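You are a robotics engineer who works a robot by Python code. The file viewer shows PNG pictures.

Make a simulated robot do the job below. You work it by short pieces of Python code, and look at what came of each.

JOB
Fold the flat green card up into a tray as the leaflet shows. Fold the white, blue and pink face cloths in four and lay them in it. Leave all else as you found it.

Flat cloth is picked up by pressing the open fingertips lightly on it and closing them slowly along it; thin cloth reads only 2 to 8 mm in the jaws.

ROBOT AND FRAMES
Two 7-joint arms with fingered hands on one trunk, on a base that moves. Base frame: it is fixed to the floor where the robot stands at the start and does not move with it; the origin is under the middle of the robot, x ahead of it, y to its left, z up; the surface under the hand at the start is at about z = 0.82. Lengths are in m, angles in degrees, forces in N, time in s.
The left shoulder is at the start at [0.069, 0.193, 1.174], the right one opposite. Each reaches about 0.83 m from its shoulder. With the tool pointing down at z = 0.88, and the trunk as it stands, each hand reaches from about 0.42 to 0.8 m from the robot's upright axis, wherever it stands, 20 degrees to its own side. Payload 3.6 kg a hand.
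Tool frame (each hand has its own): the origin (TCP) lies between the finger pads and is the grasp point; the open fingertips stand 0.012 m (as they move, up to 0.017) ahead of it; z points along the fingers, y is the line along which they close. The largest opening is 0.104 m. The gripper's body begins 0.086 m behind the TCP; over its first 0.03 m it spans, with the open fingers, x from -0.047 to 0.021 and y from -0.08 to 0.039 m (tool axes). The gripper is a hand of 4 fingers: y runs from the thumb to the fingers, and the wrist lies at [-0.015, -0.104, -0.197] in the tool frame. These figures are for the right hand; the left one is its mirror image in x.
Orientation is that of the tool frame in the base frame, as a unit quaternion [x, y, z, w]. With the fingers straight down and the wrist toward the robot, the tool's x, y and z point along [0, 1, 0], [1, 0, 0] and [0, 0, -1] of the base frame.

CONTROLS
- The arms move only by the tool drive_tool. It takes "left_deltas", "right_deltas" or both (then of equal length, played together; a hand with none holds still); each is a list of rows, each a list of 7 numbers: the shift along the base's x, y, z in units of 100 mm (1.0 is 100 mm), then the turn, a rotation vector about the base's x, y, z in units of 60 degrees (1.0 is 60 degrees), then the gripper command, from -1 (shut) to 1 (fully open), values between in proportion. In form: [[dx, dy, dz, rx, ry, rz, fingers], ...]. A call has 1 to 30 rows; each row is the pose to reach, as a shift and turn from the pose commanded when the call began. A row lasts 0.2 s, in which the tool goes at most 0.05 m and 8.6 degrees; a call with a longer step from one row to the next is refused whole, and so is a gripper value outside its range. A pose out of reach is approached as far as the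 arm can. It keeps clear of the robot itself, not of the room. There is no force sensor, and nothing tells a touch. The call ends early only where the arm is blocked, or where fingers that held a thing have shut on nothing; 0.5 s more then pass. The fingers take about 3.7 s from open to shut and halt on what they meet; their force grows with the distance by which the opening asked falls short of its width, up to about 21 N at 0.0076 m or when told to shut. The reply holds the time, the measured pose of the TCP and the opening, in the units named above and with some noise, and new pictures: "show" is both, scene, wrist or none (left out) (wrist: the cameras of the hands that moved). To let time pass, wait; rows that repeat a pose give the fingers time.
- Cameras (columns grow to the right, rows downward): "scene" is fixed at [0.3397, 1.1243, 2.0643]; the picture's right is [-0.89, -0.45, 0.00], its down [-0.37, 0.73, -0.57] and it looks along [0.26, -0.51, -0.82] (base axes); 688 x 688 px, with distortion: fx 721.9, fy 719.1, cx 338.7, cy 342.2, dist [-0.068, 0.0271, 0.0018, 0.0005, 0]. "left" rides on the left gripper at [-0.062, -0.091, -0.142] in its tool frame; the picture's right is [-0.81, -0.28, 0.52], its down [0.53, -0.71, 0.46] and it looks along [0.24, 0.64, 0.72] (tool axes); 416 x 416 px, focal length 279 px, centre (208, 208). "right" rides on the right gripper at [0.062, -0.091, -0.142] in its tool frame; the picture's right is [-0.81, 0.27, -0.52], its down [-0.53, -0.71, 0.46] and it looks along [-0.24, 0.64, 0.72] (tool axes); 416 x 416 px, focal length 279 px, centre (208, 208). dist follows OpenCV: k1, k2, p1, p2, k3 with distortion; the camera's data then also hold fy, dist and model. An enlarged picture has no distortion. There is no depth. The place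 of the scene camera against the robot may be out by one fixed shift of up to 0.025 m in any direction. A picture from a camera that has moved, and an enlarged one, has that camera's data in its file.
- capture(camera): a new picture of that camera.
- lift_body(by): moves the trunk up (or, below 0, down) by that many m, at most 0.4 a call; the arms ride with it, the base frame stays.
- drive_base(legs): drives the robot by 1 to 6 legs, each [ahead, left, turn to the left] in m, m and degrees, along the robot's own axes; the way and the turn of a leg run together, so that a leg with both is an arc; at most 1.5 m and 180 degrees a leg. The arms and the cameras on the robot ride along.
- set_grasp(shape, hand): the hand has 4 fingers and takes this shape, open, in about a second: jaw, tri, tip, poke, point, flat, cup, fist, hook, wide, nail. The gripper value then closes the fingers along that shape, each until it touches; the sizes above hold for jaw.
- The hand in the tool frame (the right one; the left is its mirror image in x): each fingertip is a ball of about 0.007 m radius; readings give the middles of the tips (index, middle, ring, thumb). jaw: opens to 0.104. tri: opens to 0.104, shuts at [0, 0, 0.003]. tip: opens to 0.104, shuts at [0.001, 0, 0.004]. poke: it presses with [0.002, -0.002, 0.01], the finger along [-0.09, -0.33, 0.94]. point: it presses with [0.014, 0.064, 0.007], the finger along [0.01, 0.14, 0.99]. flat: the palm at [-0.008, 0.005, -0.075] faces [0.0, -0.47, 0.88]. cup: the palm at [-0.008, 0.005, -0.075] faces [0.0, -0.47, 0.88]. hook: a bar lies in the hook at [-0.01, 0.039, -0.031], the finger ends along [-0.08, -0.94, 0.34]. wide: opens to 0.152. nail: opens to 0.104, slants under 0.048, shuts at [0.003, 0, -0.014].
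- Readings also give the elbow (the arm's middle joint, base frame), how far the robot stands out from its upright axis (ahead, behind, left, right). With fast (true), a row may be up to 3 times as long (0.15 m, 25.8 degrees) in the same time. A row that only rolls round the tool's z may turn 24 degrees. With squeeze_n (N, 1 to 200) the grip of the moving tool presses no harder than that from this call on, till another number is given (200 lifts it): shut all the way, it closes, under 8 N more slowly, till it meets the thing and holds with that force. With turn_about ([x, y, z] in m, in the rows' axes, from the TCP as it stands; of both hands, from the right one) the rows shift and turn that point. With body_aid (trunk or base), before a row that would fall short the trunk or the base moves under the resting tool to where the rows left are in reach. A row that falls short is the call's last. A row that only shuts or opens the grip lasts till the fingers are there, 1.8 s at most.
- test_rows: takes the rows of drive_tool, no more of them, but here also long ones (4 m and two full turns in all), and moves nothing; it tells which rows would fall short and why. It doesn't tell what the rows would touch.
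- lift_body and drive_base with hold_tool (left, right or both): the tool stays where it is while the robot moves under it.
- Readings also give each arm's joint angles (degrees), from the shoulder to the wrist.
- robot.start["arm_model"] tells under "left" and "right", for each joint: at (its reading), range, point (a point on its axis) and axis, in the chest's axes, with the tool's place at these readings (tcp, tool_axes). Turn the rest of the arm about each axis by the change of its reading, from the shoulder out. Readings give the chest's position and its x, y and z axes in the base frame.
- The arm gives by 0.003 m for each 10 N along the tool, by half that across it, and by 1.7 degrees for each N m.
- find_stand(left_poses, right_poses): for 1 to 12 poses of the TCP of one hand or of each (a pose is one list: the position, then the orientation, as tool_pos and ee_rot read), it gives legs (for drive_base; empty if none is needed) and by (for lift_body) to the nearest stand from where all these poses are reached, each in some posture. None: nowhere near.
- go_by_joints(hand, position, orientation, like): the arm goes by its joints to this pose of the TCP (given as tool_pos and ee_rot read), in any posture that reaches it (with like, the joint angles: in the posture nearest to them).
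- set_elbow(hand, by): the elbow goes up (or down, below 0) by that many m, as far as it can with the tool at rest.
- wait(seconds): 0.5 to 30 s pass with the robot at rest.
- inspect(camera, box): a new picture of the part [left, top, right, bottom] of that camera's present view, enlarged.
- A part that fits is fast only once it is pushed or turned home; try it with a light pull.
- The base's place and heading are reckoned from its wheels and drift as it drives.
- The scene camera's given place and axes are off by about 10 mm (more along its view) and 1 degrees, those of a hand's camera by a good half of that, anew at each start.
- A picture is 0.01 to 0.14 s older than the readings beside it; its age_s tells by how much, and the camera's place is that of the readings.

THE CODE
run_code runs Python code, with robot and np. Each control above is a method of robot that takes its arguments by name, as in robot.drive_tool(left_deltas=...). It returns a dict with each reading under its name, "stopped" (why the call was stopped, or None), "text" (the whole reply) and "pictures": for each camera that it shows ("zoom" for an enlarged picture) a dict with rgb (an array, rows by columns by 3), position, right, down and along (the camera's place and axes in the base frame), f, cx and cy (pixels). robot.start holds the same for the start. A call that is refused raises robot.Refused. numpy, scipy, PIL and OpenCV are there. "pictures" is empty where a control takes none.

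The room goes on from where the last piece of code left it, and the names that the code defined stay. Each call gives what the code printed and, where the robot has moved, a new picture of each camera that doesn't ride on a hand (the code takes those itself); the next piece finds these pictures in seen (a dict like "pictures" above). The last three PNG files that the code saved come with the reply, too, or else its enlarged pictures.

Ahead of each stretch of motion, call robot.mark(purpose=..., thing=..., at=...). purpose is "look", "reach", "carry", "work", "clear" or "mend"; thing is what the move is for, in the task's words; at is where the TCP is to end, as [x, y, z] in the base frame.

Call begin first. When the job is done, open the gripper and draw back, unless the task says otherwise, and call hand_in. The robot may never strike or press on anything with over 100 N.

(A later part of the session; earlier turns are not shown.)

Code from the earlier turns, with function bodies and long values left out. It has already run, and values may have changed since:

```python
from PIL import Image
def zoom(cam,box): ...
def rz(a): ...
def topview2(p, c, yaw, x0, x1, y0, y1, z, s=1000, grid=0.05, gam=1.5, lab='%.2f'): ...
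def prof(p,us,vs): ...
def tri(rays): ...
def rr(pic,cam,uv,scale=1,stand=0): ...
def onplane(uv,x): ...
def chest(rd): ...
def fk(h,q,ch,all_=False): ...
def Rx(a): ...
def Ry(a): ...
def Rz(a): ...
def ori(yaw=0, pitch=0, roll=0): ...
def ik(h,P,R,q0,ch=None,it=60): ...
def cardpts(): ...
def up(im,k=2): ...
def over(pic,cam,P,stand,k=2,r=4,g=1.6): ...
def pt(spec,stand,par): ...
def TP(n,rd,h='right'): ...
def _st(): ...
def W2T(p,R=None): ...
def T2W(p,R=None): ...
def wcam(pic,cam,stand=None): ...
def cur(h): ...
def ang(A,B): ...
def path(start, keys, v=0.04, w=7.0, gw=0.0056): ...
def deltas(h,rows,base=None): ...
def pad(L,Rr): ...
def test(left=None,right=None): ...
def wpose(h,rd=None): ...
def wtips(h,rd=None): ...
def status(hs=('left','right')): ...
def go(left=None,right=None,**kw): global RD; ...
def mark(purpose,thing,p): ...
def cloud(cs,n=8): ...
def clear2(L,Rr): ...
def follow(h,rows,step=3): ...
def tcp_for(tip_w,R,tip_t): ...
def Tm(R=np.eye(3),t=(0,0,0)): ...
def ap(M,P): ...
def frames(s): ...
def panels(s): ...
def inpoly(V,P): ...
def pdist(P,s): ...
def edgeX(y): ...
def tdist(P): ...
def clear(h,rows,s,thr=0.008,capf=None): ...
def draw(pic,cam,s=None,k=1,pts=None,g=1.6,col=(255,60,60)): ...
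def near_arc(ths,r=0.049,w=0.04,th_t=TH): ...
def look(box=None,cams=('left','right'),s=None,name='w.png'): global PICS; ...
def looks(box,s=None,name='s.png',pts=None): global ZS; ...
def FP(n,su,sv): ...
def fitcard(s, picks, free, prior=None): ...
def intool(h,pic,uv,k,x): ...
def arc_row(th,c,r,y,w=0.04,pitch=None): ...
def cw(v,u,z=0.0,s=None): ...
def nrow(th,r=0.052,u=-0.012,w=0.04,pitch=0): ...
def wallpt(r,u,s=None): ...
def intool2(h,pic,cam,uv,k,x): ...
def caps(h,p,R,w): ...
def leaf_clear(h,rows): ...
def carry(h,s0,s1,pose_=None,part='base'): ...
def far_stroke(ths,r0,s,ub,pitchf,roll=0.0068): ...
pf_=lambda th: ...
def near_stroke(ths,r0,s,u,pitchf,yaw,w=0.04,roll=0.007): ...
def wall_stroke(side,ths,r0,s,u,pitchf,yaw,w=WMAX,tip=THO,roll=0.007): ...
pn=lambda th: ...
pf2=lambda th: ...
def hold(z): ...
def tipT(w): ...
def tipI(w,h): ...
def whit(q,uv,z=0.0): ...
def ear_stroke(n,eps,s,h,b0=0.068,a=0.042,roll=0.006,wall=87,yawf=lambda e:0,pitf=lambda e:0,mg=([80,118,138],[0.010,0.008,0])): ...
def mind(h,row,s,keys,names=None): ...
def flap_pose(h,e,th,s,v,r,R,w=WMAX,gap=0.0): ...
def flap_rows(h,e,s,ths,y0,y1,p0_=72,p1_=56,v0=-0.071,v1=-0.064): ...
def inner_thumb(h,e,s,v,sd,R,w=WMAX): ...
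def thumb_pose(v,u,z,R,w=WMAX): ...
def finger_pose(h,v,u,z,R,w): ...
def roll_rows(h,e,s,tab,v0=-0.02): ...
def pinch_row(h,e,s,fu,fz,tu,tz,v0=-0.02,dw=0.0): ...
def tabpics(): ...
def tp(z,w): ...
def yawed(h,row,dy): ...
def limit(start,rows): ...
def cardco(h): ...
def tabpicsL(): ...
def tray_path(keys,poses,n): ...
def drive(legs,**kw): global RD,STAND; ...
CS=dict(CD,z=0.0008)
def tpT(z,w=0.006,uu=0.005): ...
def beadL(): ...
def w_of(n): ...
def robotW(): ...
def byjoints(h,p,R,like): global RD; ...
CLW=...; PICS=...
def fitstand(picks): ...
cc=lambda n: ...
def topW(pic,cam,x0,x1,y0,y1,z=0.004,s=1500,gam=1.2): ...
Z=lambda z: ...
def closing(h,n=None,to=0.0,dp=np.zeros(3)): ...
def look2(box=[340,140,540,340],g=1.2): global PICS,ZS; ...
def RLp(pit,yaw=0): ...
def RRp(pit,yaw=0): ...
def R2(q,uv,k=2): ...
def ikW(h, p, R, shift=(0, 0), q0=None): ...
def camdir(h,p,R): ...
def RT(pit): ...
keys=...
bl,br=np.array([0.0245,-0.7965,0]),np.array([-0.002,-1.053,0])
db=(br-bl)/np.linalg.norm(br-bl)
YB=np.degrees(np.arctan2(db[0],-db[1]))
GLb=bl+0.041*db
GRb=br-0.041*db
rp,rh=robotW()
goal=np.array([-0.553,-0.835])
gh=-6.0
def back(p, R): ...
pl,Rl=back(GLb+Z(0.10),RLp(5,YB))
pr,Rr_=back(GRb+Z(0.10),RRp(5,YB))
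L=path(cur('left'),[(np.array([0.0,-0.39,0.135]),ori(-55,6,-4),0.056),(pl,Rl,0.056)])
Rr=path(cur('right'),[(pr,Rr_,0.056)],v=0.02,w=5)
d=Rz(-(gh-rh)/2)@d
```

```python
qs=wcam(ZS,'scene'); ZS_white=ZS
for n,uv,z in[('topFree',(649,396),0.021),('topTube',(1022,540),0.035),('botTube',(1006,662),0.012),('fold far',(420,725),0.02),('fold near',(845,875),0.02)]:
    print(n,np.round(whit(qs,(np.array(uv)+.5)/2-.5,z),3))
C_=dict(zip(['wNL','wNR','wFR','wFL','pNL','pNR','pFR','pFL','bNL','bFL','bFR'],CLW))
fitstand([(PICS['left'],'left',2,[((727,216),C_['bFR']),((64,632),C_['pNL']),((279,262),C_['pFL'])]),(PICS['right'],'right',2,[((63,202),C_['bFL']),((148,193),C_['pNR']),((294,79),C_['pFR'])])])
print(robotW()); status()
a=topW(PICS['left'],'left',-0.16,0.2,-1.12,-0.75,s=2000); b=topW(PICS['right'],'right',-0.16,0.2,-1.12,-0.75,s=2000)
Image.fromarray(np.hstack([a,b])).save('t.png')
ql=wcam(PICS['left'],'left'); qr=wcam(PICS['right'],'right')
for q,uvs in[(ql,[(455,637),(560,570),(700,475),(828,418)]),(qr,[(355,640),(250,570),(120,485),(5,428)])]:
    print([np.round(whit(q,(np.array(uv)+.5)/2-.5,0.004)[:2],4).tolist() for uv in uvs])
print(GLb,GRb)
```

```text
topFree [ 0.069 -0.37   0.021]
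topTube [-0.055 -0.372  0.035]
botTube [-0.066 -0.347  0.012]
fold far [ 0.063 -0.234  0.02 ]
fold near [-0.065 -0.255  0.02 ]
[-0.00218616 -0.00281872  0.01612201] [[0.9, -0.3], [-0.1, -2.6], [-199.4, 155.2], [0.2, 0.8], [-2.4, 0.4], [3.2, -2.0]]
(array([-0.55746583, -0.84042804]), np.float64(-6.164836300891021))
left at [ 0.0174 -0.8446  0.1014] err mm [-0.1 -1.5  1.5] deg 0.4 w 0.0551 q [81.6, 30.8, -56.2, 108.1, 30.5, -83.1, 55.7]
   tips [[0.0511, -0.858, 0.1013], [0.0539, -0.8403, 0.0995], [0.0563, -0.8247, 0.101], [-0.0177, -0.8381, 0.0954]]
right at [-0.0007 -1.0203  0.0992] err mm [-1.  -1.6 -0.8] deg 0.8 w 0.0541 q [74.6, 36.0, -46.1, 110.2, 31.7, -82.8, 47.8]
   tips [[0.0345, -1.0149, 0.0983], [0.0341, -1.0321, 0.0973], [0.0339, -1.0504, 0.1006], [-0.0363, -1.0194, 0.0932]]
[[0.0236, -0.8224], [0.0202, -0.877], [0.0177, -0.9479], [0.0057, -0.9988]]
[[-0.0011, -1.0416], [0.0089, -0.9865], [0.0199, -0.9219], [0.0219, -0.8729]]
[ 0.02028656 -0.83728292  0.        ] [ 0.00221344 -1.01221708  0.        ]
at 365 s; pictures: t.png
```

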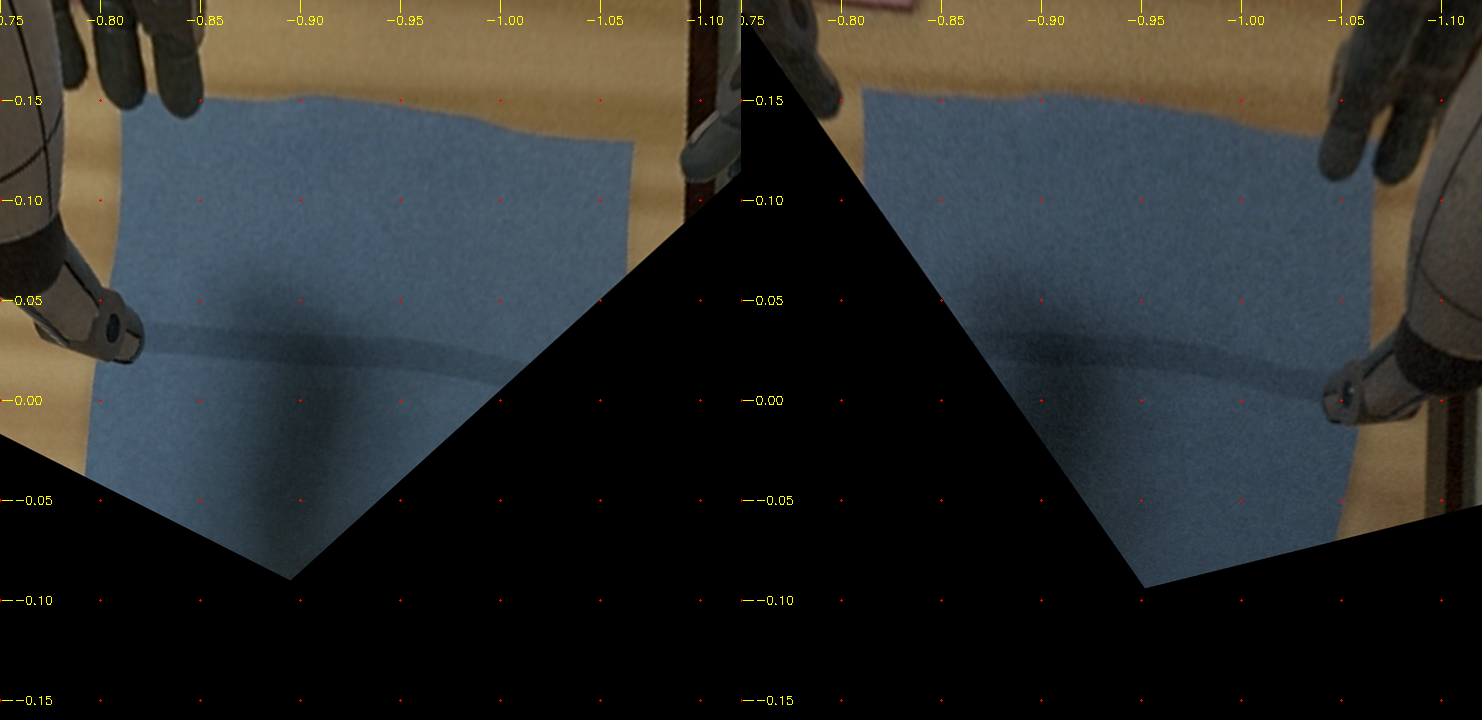

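```python
GLb=np.array([0.0225,-0.840,0]); GRb=np.array([0.003,-1.016,0]); YB=-6.2
L=path(cur('left'),[(GLb+Z(0.035),RLp(0,YB),0.056,0.03),(GLb+Z(0.012),RLp(0,YB),0.056,0.009)])
Rr=path(cur('right'),[(GRb+Z(0.035),RRp(0,YB),0.056,0.03),(GRb+Z(0.012),RRp(0,YB),0.056,0.009)])
clear2(L,Rr); test(L,Rr)
mark('reach','blue face cloth',GLb+Z(0.012))
go(L,Rr); status()
mark('work','blue face cloth',GLb+Z(0.012))
go(closing('left'),closing('right'),squeeze_n=12); status(); look2([420,80,600,260])
```

```text
hand-hand clearance (0.05, 4, 'cam', 'cam')
test 5 rows: every row is in reach
left fingertips at the last pose, as now bent (base frame): [[0.675, -0.231, 0.832], [0.68, -0.215, 0.83], [0.685, -0.198, 0.832], [0.609, -0.204, 0.832]]
right fingertips at the last pose, as now bent (base frame): [[0.638, -0.387, 0.829], [0.636, -0.404, 0.828], [0.634, -0.421, 0.831], [0.567, -0.382, 0.83]]
left at [ 0.0222 -0.8417  0.0136] err mm [-0.3 -1.7  1.6] deg 0.6 w 0.0551 q [75.4, 28.8, -58.5, 97.9, 28.0, -74.2, 53.0]
   tips [[0.0558, -0.8549, 0.0105], [0.0584, -0.8372, 0.0089], [0.0609, -0.8216, 0.0104], [-0.0132, -0.8351, 0.0106]]
right at [ 0.0024 -1.0175  0.0132] err mm [-0.6 -1.5  1.2] deg 0.8 w 0.0545 q [68.9, 33.0, -48.8, 100.3, 28.7, -74.6, 45.7]
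   tips [[0.0374, -1.012, 0.0095], [0.0369, -1.0292, 0.0085], [0.037, -1.0475, 0.0116], [-0.0336, -1.0165, 0.0101]]
left at [ 0.0224 -0.8415  0.0139] err mm [-0.1 -1.5  1.9] deg 0.6 w 0.0 q [75.4, 28.8, -58.5, 97.9, 28.0, -74.2, 53.0]
   tips [[0.0258, -0.8502, 0.0098], [0.0249, -0.8308, 0.0098], [0.0284, -0.8141, 0.0115], [0.0208, -0.8415, 0.0115]]
right at [ 0.0023 -1.0173  0.0133] err mm [-0.7 -1.3  1.3] deg 0.8 w 0.0106 q [69.0, 33.0, -48.8, 100.3, 28.8, -74.7, 45.6]
   tips [[0.014, -1.0124, 0.0095], [0.0146, -1.0285, 0.0091], [0.0091, -1.0452, 0.0109], [-0.004, -1.0152, 0.0125]]
at 371 s; pictures: scene, w.png, s.png
```

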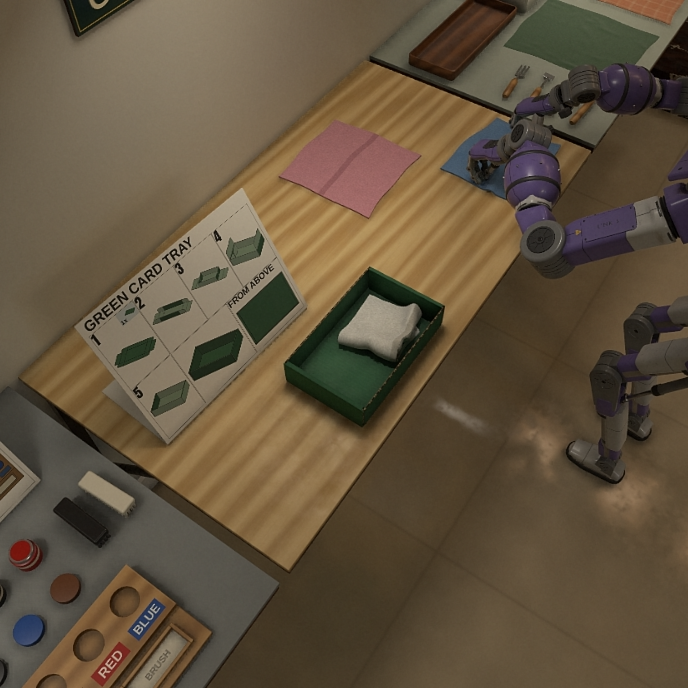

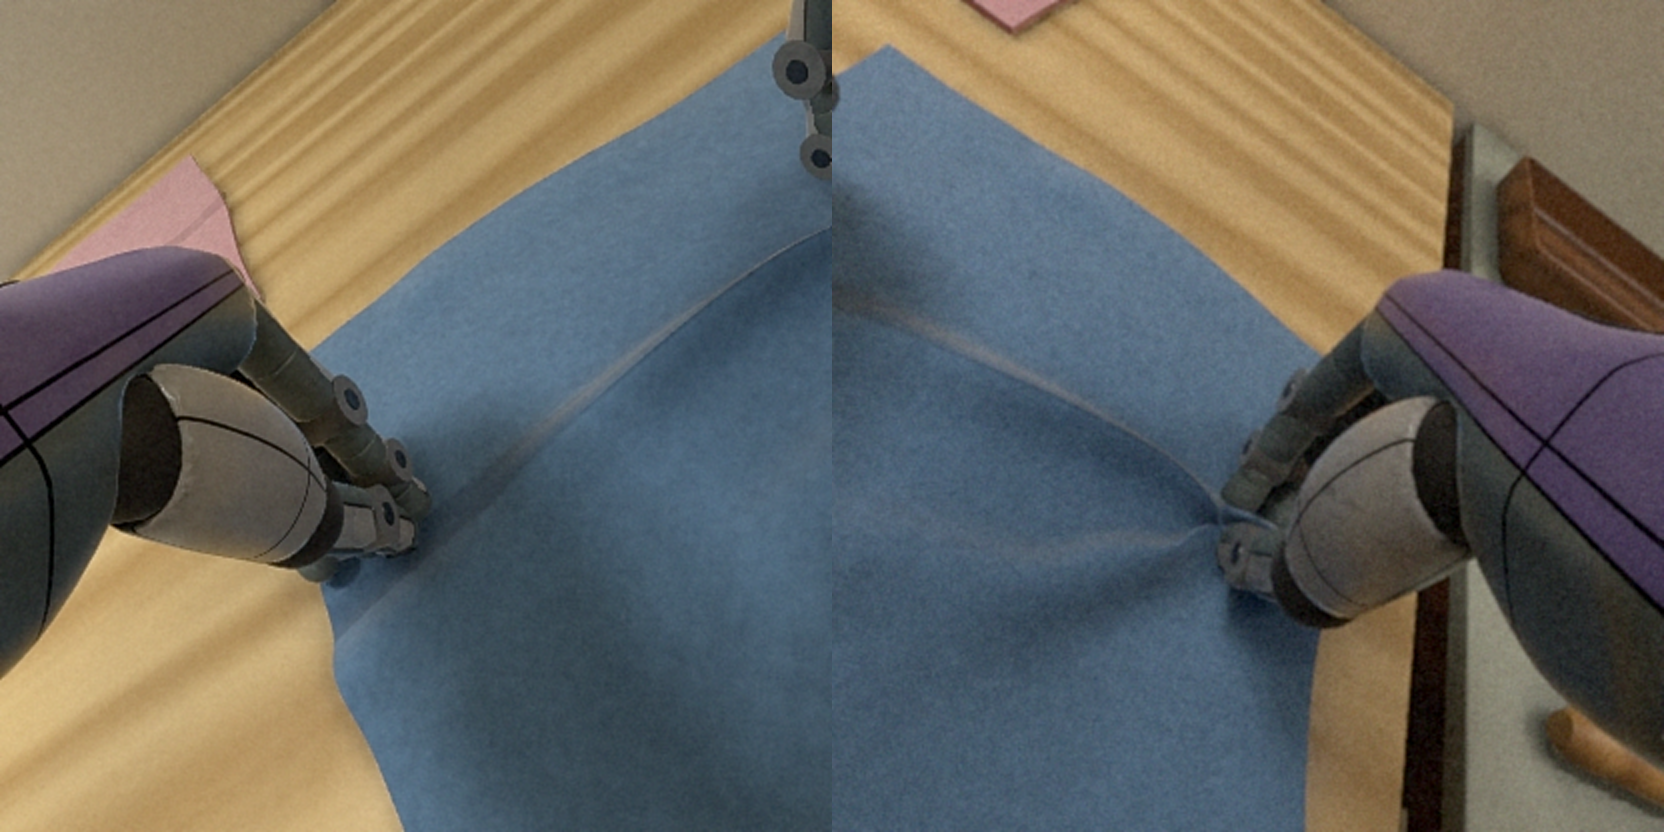

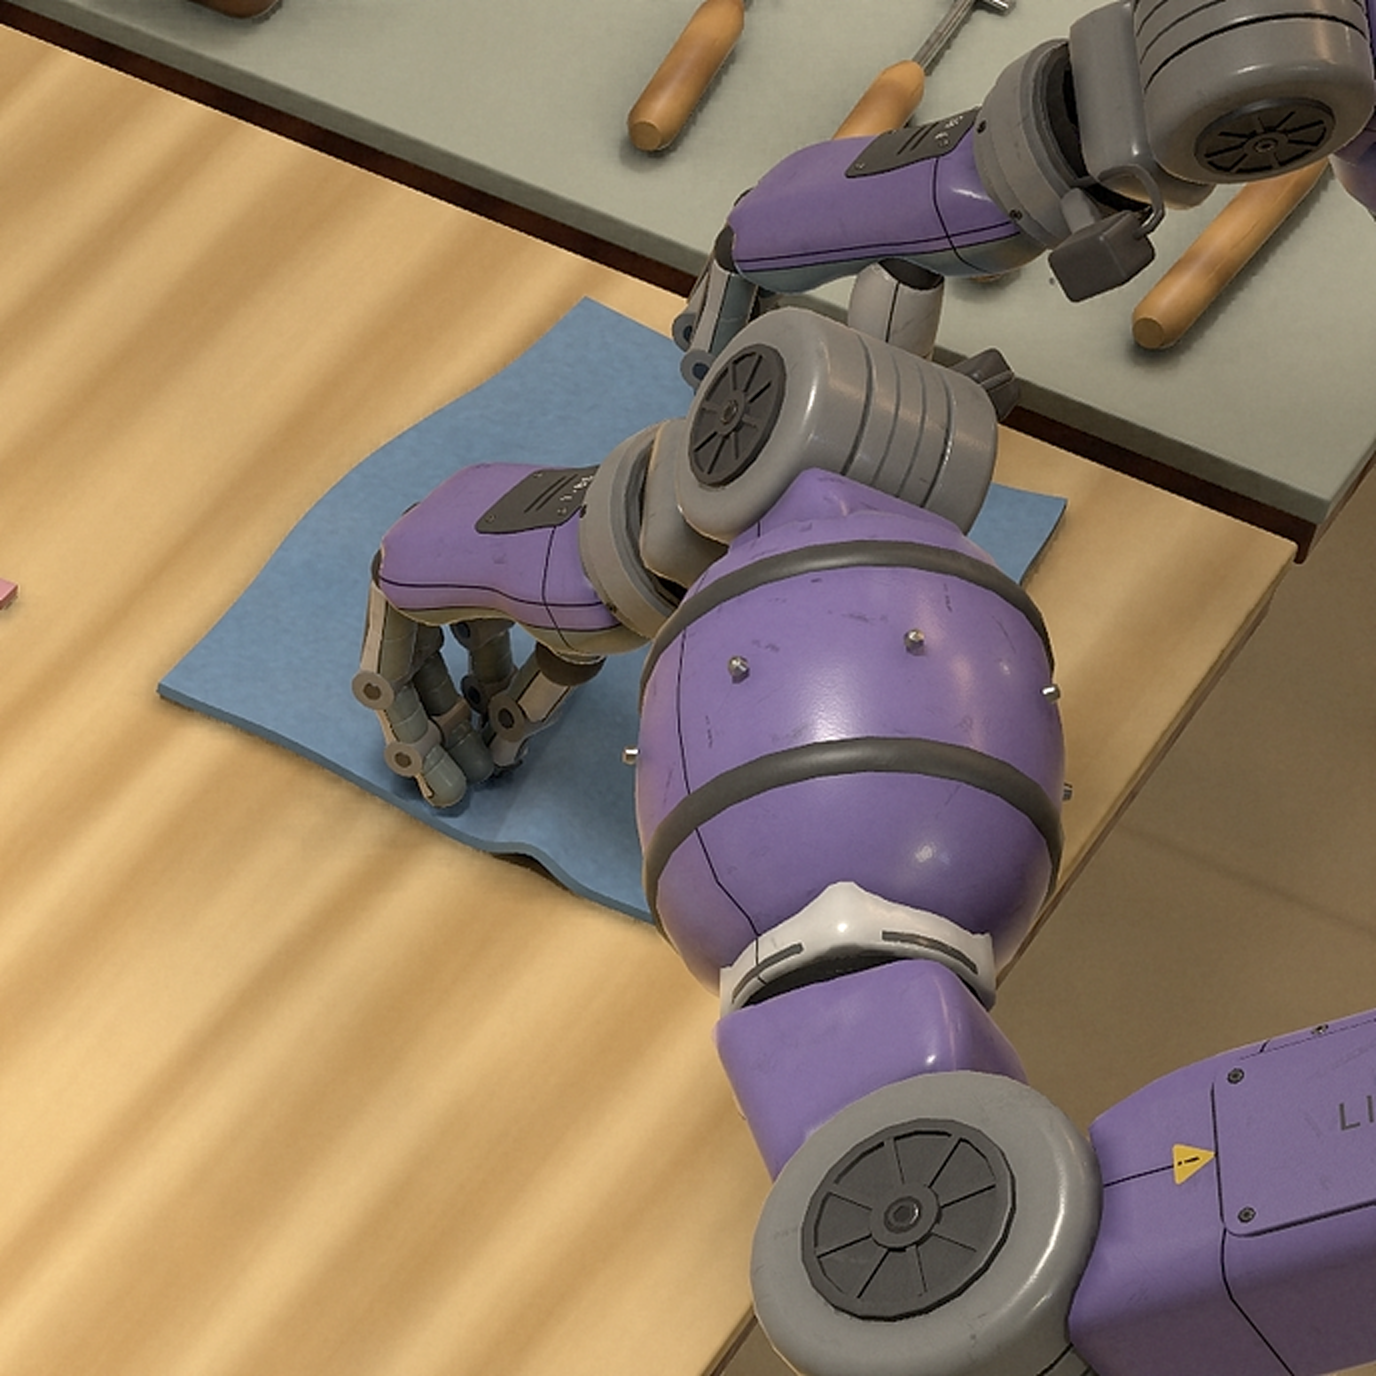

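```python
qs=wcam(ZS,'scene'); ql=wcam(PICS['left'],'left'); qr=wcam(PICS['right'],'right')
print('FL',np.round(whit(qs,(np.array((160,685))+.5)/2-.5,0.004),3),'FR',np.round(whit(qs,(np.array((585,297))+.5)/2-.5,0.004),3),'NR',np.round(whit(qs,(np.array((1066,498))+.5)/2-.5,0.004),3))
print('ridge left end',tri([R2(qs,(528,843)),R2(ql,(335,660))]))
for uv in[(336,655),(420,570),(470,520),(520,470),(600,395)]:
    print(uv,np.round(whit(ql,(np.array(uv)+.5)/2-.5,0.012),3))
z2=zoom('left',[130,170,330,370]); Image.fromarray(draw(z2,'left',None,2.5,g=1.8)).save('b.png')
```

```text
FL [ 0.133 -0.817  0.004] FR [ 0.1   -1.072  0.004] NR [-0.086 -1.062  0.004]
ridge left end (array([-0.00404371, -0.80816635,  0.01067741]), [0.0014, 0.0014])
(336, 655) [-0.002 -0.81   0.012]
(420, 570) [ 0.003 -0.843  0.012]
(470, 520) [ 0.007 -0.863  0.012]
(520, 470) [ 0.01  -0.884  0.012]
(600, 395) [ 0.014 -0.916  0.012]
at 371 s; pictures: b.png
```

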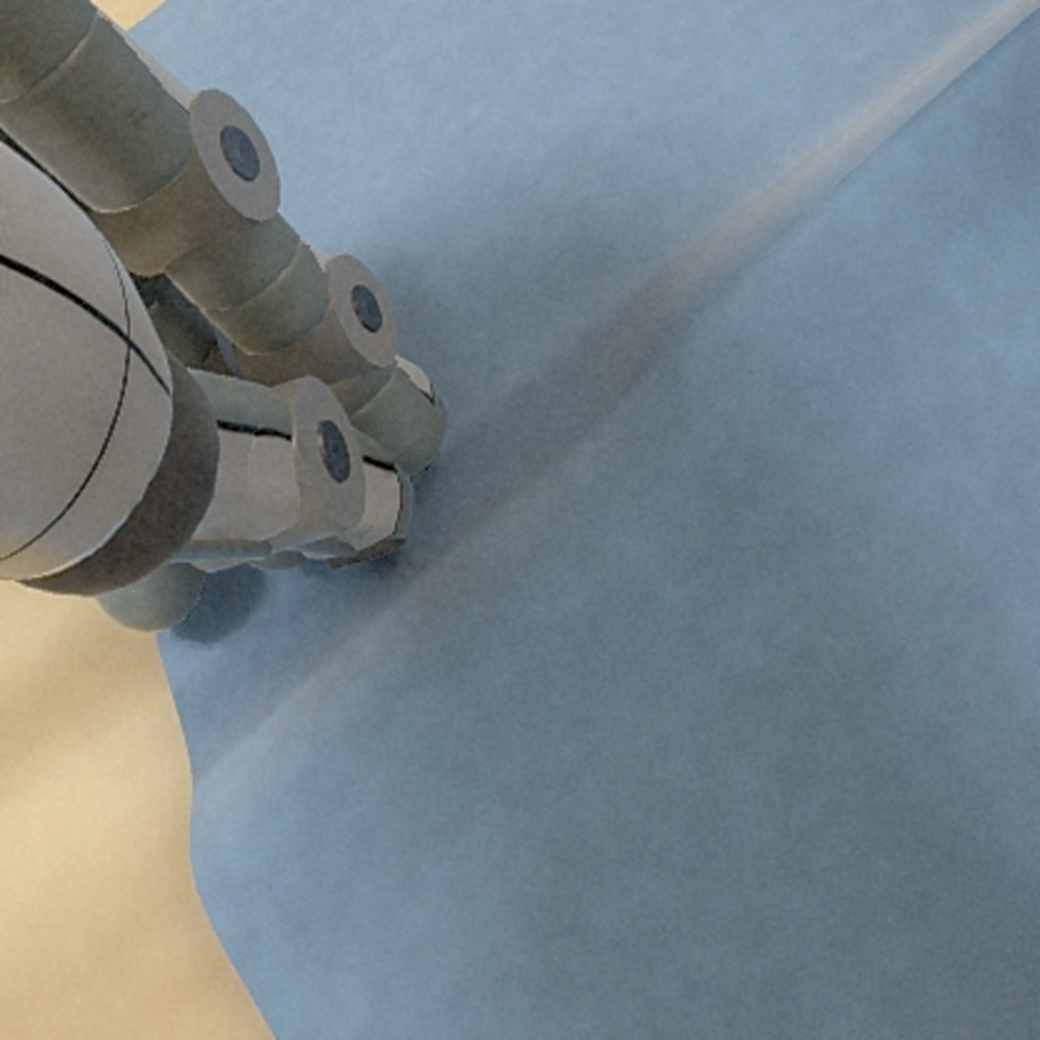

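```python
GLb=np.array([0.003,-0.848,0]); Rm=ori(-9,3.5,-3)
p0,R0_,_=cur('left')
L=path(cur('left'),[(p0+Z(0.016),R0_,0.006,0.012),(GLb+Z(0.032),Rm,0.045),(GLb+Z(0.024),Rm,0.056,0.009),(GLb+Z(0.0115),Rm,0.056,0.006)])
clear2(L,None); test(L)
mark('mend','blue face cloth',GLb+Z(0.0115))
go(L); status()
go(closing('left'),squeeze_n=12); status(); look2([420,80,600,260])
```

```text
hand-hand clearance (0.038, 10, 'cam', 'cam')
test 13 rows: every row is in reach
left fingertips at the last pose, as now bent (base frame): [[0.625, -0.229, 0.831], [0.627, -0.211, 0.83], [0.63, -0.193, 0.833], [0.621, -0.22, 0.832]]
left at [ 0.0029 -0.8495  0.0137] err mm [-0.1 -1.5  2.2] deg 0.3 w 0.0545 q [73.5, 29.0, -60.6, 103.8, 21.2, -77.3, 59.3]
   tips [[0.0372, -0.8614, 0.0119], [0.0405, -0.8439, 0.0111], [0.042, -0.8268, 0.0145], [-0.0318, -0.8432, 0.0084]]
right at [ 0.0022 -1.0173  0.0133] err mm [-0.8 -1.3  1.3] deg 0.8 w 0.0106 q [69.0, 33.0, -48.8, 100.3, 28.8, -74.7, 45.6]
   tips [[0.0139, -1.0124, 0.0095], [0.0145, -1.0285, 0.0091], [0.009, -1.0452, 0.0109], [-0.0041, -1.0153, 0.0125]]
left at [ 0.0027 -0.8494  0.0133] err mm [-0.3 -1.4  1.8] deg 0.2 w 0.0119 q [73.3, 29.0, -60.6, 103.9, 21.0, -77.2, 59.4]
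   tips [[0.0131, -0.8568, 0.01], [0.0182, -0.8413, 0.011], [0.0162, -0.8248, 0.0127], [-0.0024, -0.8492, 0.0128]]
right at [ 0.0022 -1.0173  0.0133] err mm [-0.8 -1.3  1.3] deg 0.8 w 0.0106 q [69.0, 33.0, -48.8, 100.4, 28.9, -74.7, 45.6]
   tips [[0.0139, -1.0124, 0.0095], [0.0145, -1.0285, 0.0091], [0.009, -1.0452, 0.0109], [-0.0041, -1.0153, 0.0125]]
at 378 s; pictures: scene, w.png, s.png
```

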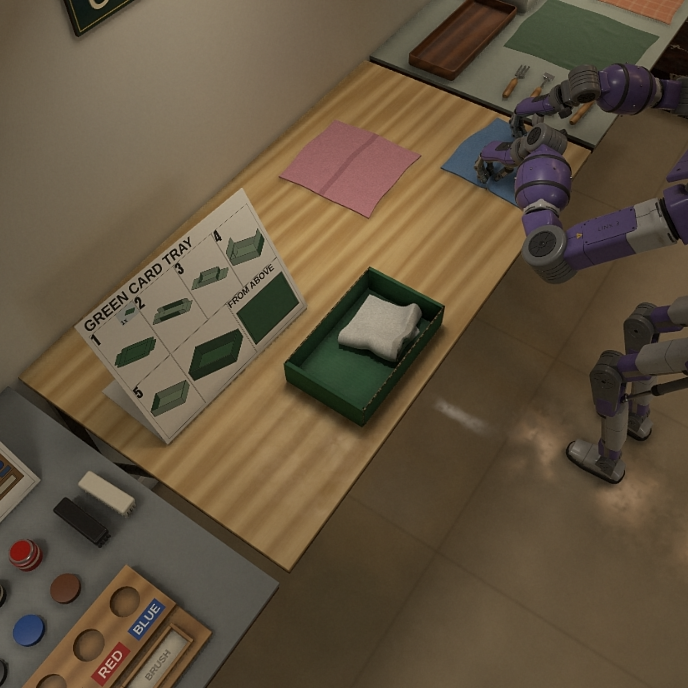

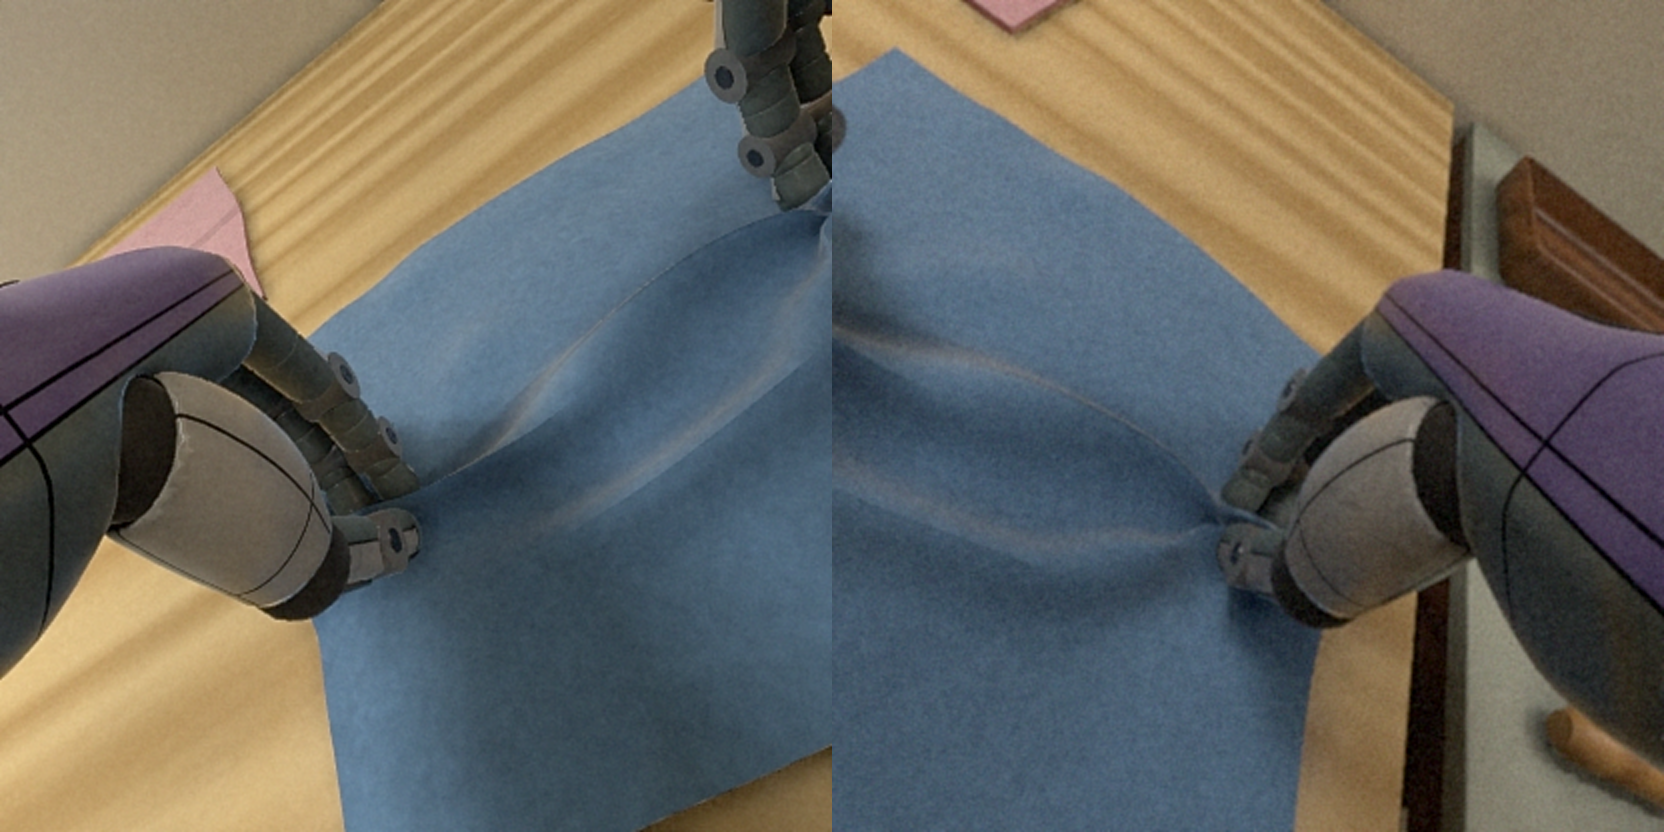

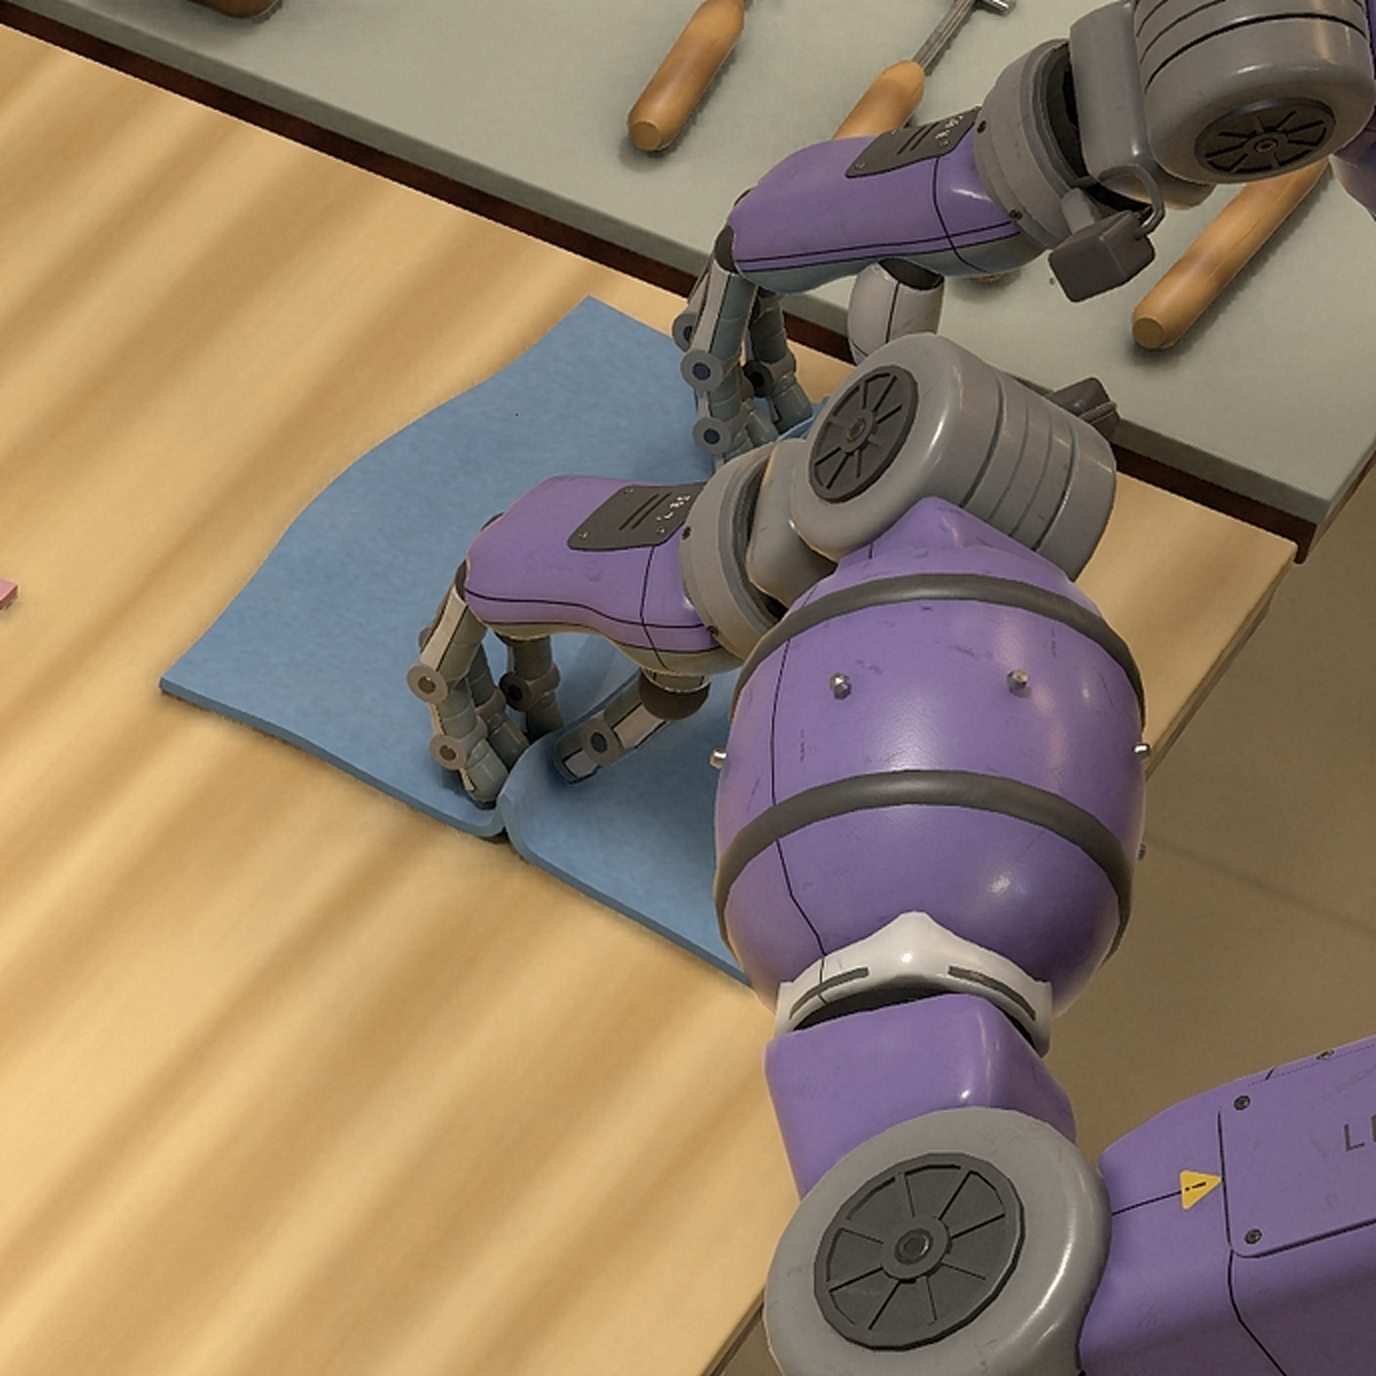

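```python
qs=wcam(ZS,'scene'); ql=wcam(PICS['left'],'left'); qr=wcam(PICS['right'],'right')
def wh(q,uv,z=0.004): return np.round(whit(q,(np.array(uv)+.5)/2-.5,z)[:2],3)
print('FL',wh(qs,(162,680)),'FR',wh(qs,(588,296)),'near edge',wh(ql,(645,829)),wh(ql,(730,792)),wh(ql,(830,746)),'far edge',wh(ql,(320,332)),wh(ql,(420,247)),wh(ql,(560,165)))
a=topW(PICS['left'],'left',-0.16,0.2,-1.12,-0.75,s=2000); b=topW(PICS['right'],'right',-0.16,0.2,-1.12,-0.75,s=2000)
Image.fromarray(np.hstack([a,b])).save('t.png')
```

```text
FL [ 0.134 -0.819] FR [ 0.099 -1.073] near edge [-0.091 -0.87 ] [-0.093 -0.888] [-0.095 -0.908] far edge [ 0.127 -0.854] [ 0.132 -0.916] [ 0.114 -0.985]
at 378 s; pictures: t.png
```

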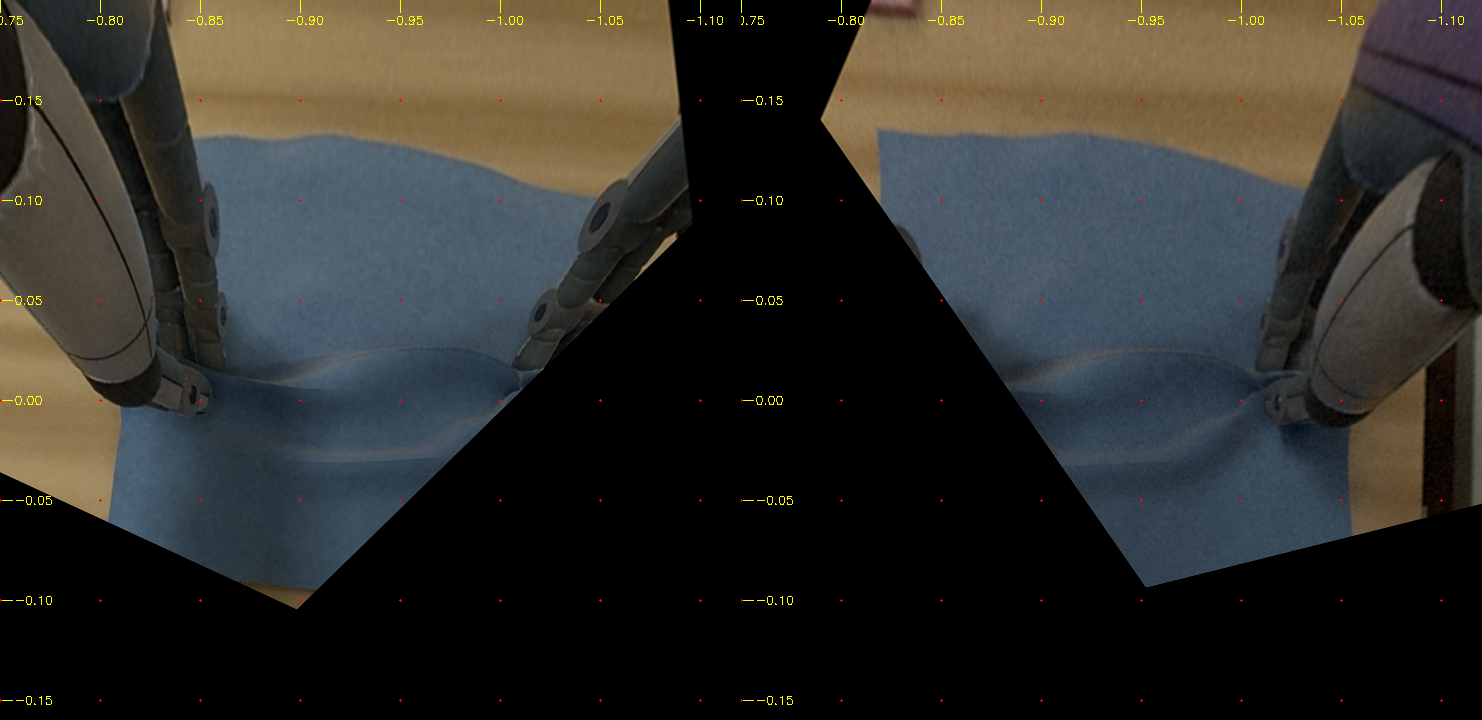

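```python
Rm2=ori(-9,1,-3); fw=Rz(-9)@np.array([1,0,0.]); th=np.array([-0.0035,-0.848,0])
def at_th(w,z): return th+fw*(0.0075+w/2)+Z(z)
L=path((cur('left')[0],Rm,0.008),[(at_th(0.018,0.0175),Rm,0.018,0.005),(at_th(0.033,0.0185),Rm2,0.033,0.006),(at_th(0.033,0.0105),Rm2,0.033,0.004)])
mark('mend','blue face cloth',at_th(0.033,0.0105))
go(L); status(); look2([420,80,600,260])
qs=wcam(ZS,'scene')
```

```text
left at [ 0.0199 -0.8531  0.013 ] err mm [-0.3 -1.3  2.5] deg 0.6 w 0.031 q [75.4, 26.8, -59.6, 98.2, 24.4, -76.2, 56.4]
   tips [[0.042, -0.8626, 0.0106], [0.0445, -0.8457, 0.0088], [0.0478, -0.8291, 0.0113], [-0.0035, -0.8501, 0.0095]]
right at [ 0.0022 -1.0173  0.0133] err mm [-0.8 -1.3  1.3] deg 0.8 w 0.0106 q [69.0, 33.0, -48.8, 100.4, 28.8, -74.7, 45.6]
   tips [[0.0139, -1.0124, 0.0095], [0.0145, -1.0285, 0.0091], [0.009, -1.0452, 0.0109], [-0.0041, -1.0153, 0.0125]]
at 380 s; pictures: scene, w.png, s.png
```

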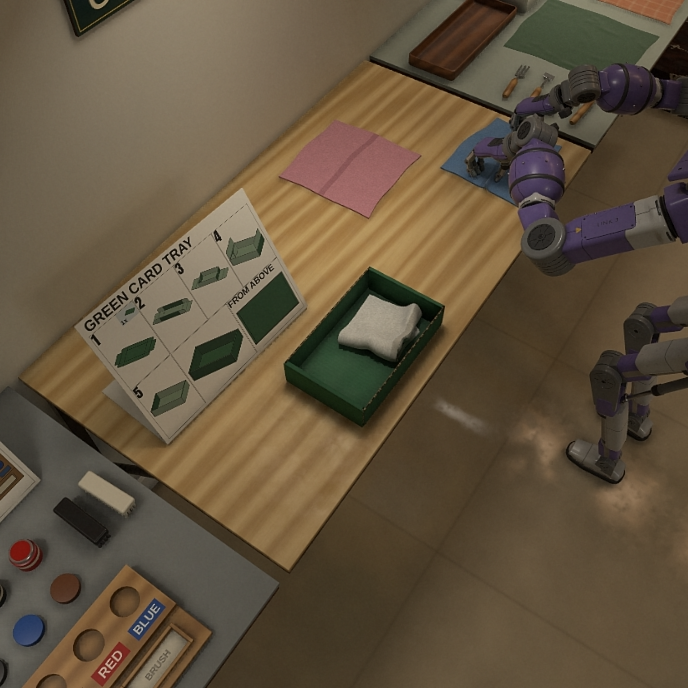

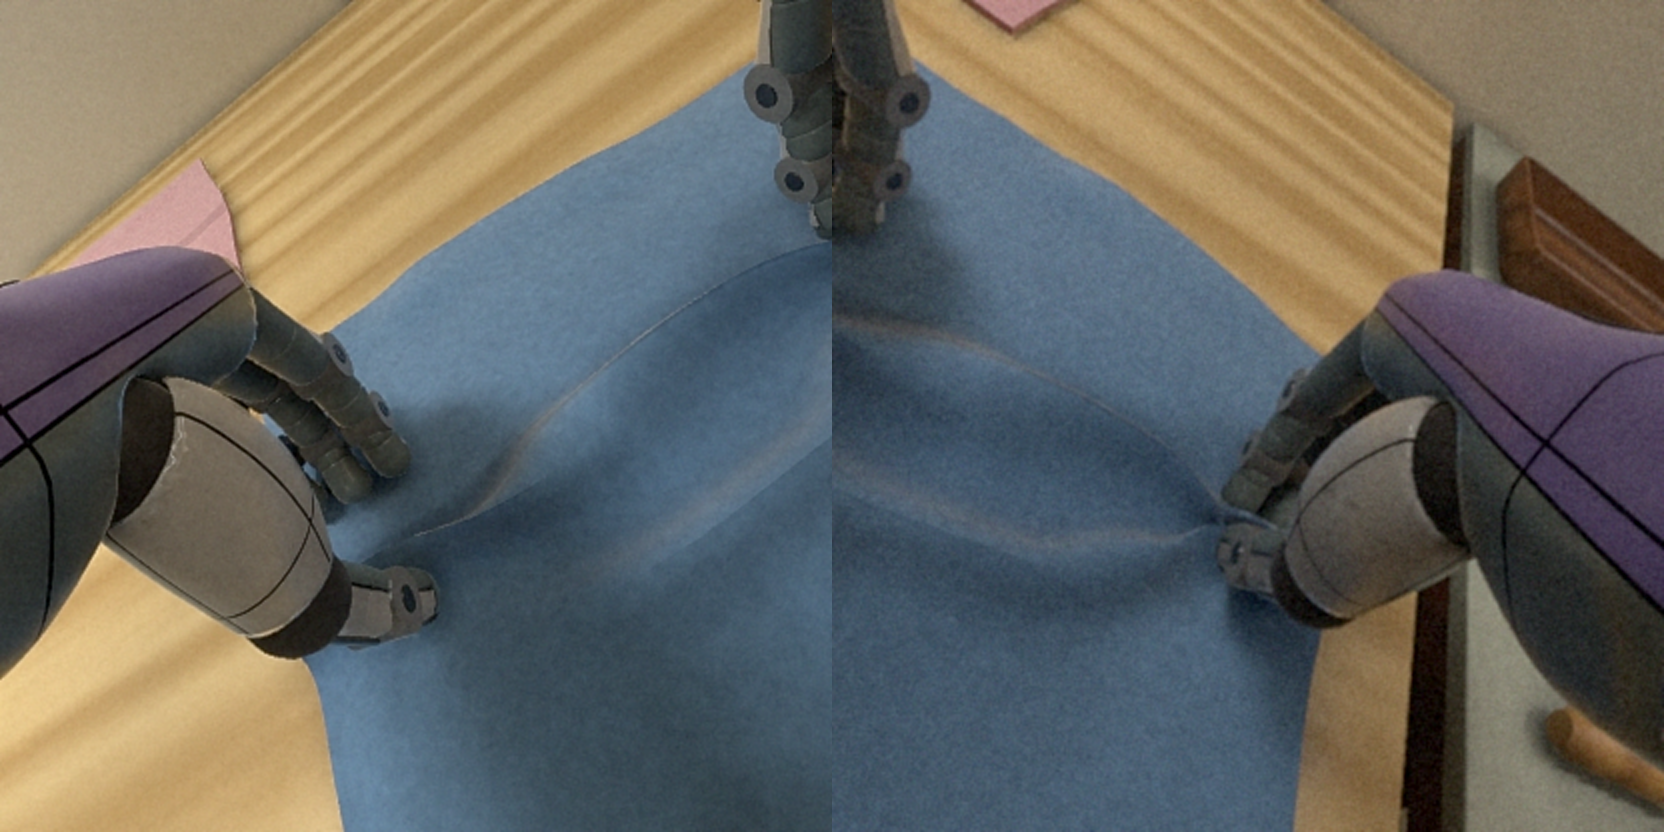

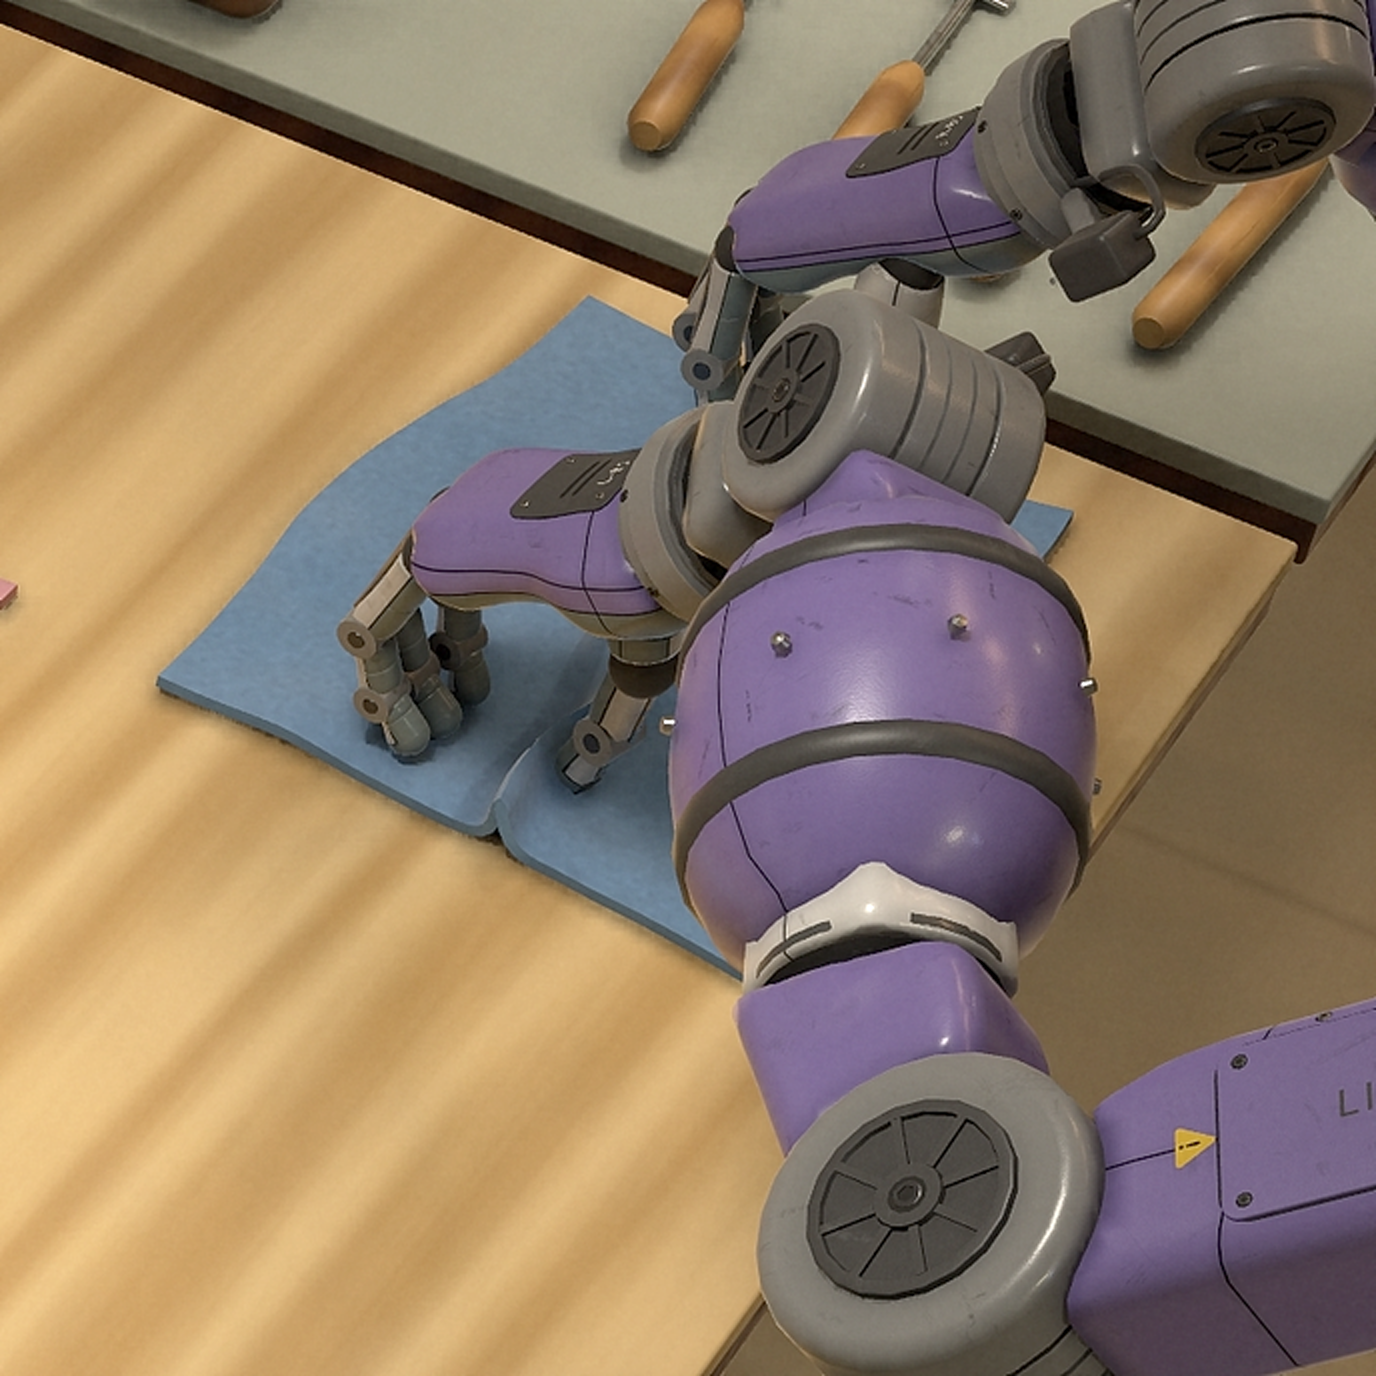

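```python
L=[(at_th(max(w,0.008),0.0105),Rm2,w) for w in np.linspace(0.033,0,8)[1:]]
go(L,squeeze_n=12); status(); look2([420,80,600,260])
qs=wcam(ZS,'scene'); ql=wcam(PICS['left'],'left')
a=topW(PICS['left'],'left',-0.16,0.2,-1.12,-0.75,s=2000); b=topW(PICS['right'],'right',-0.16,0.2,-1.12,-0.75,s=2000)
Image.fromarray(np.hstack([a,b])).save('t.png')
```

```text
left at [ 0.0074 -0.8517  0.0123] err mm [-0.5 -1.9  1.8] deg 0.5 w 0.0125 q [75.0, 28.1, -60.9, 101.2, 24.0, -77.3, 58.4]
   tips [[0.0174, -0.8596, 0.0099], [0.0209, -0.843, 0.0088], [0.0211, -0.825, 0.0103], [0.0012, -0.8518, 0.0121]]
right at [ 0.0022 -1.0173  0.0133] err mm [-0.8 -1.3  1.3] deg 0.8 w 0.0106 q [69.0, 33.0, -48.8, 100.3, 28.8, -74.7, 45.6]
   tips [[0.0139, -1.0124, 0.0095], [0.0145, -1.0285, 0.0091], [0.009, -1.0452, 0.0109], [-0.0041, -1.0153, 0.0125]]
at 382 s; pictures: scene, w.png, s.png, t.png
```

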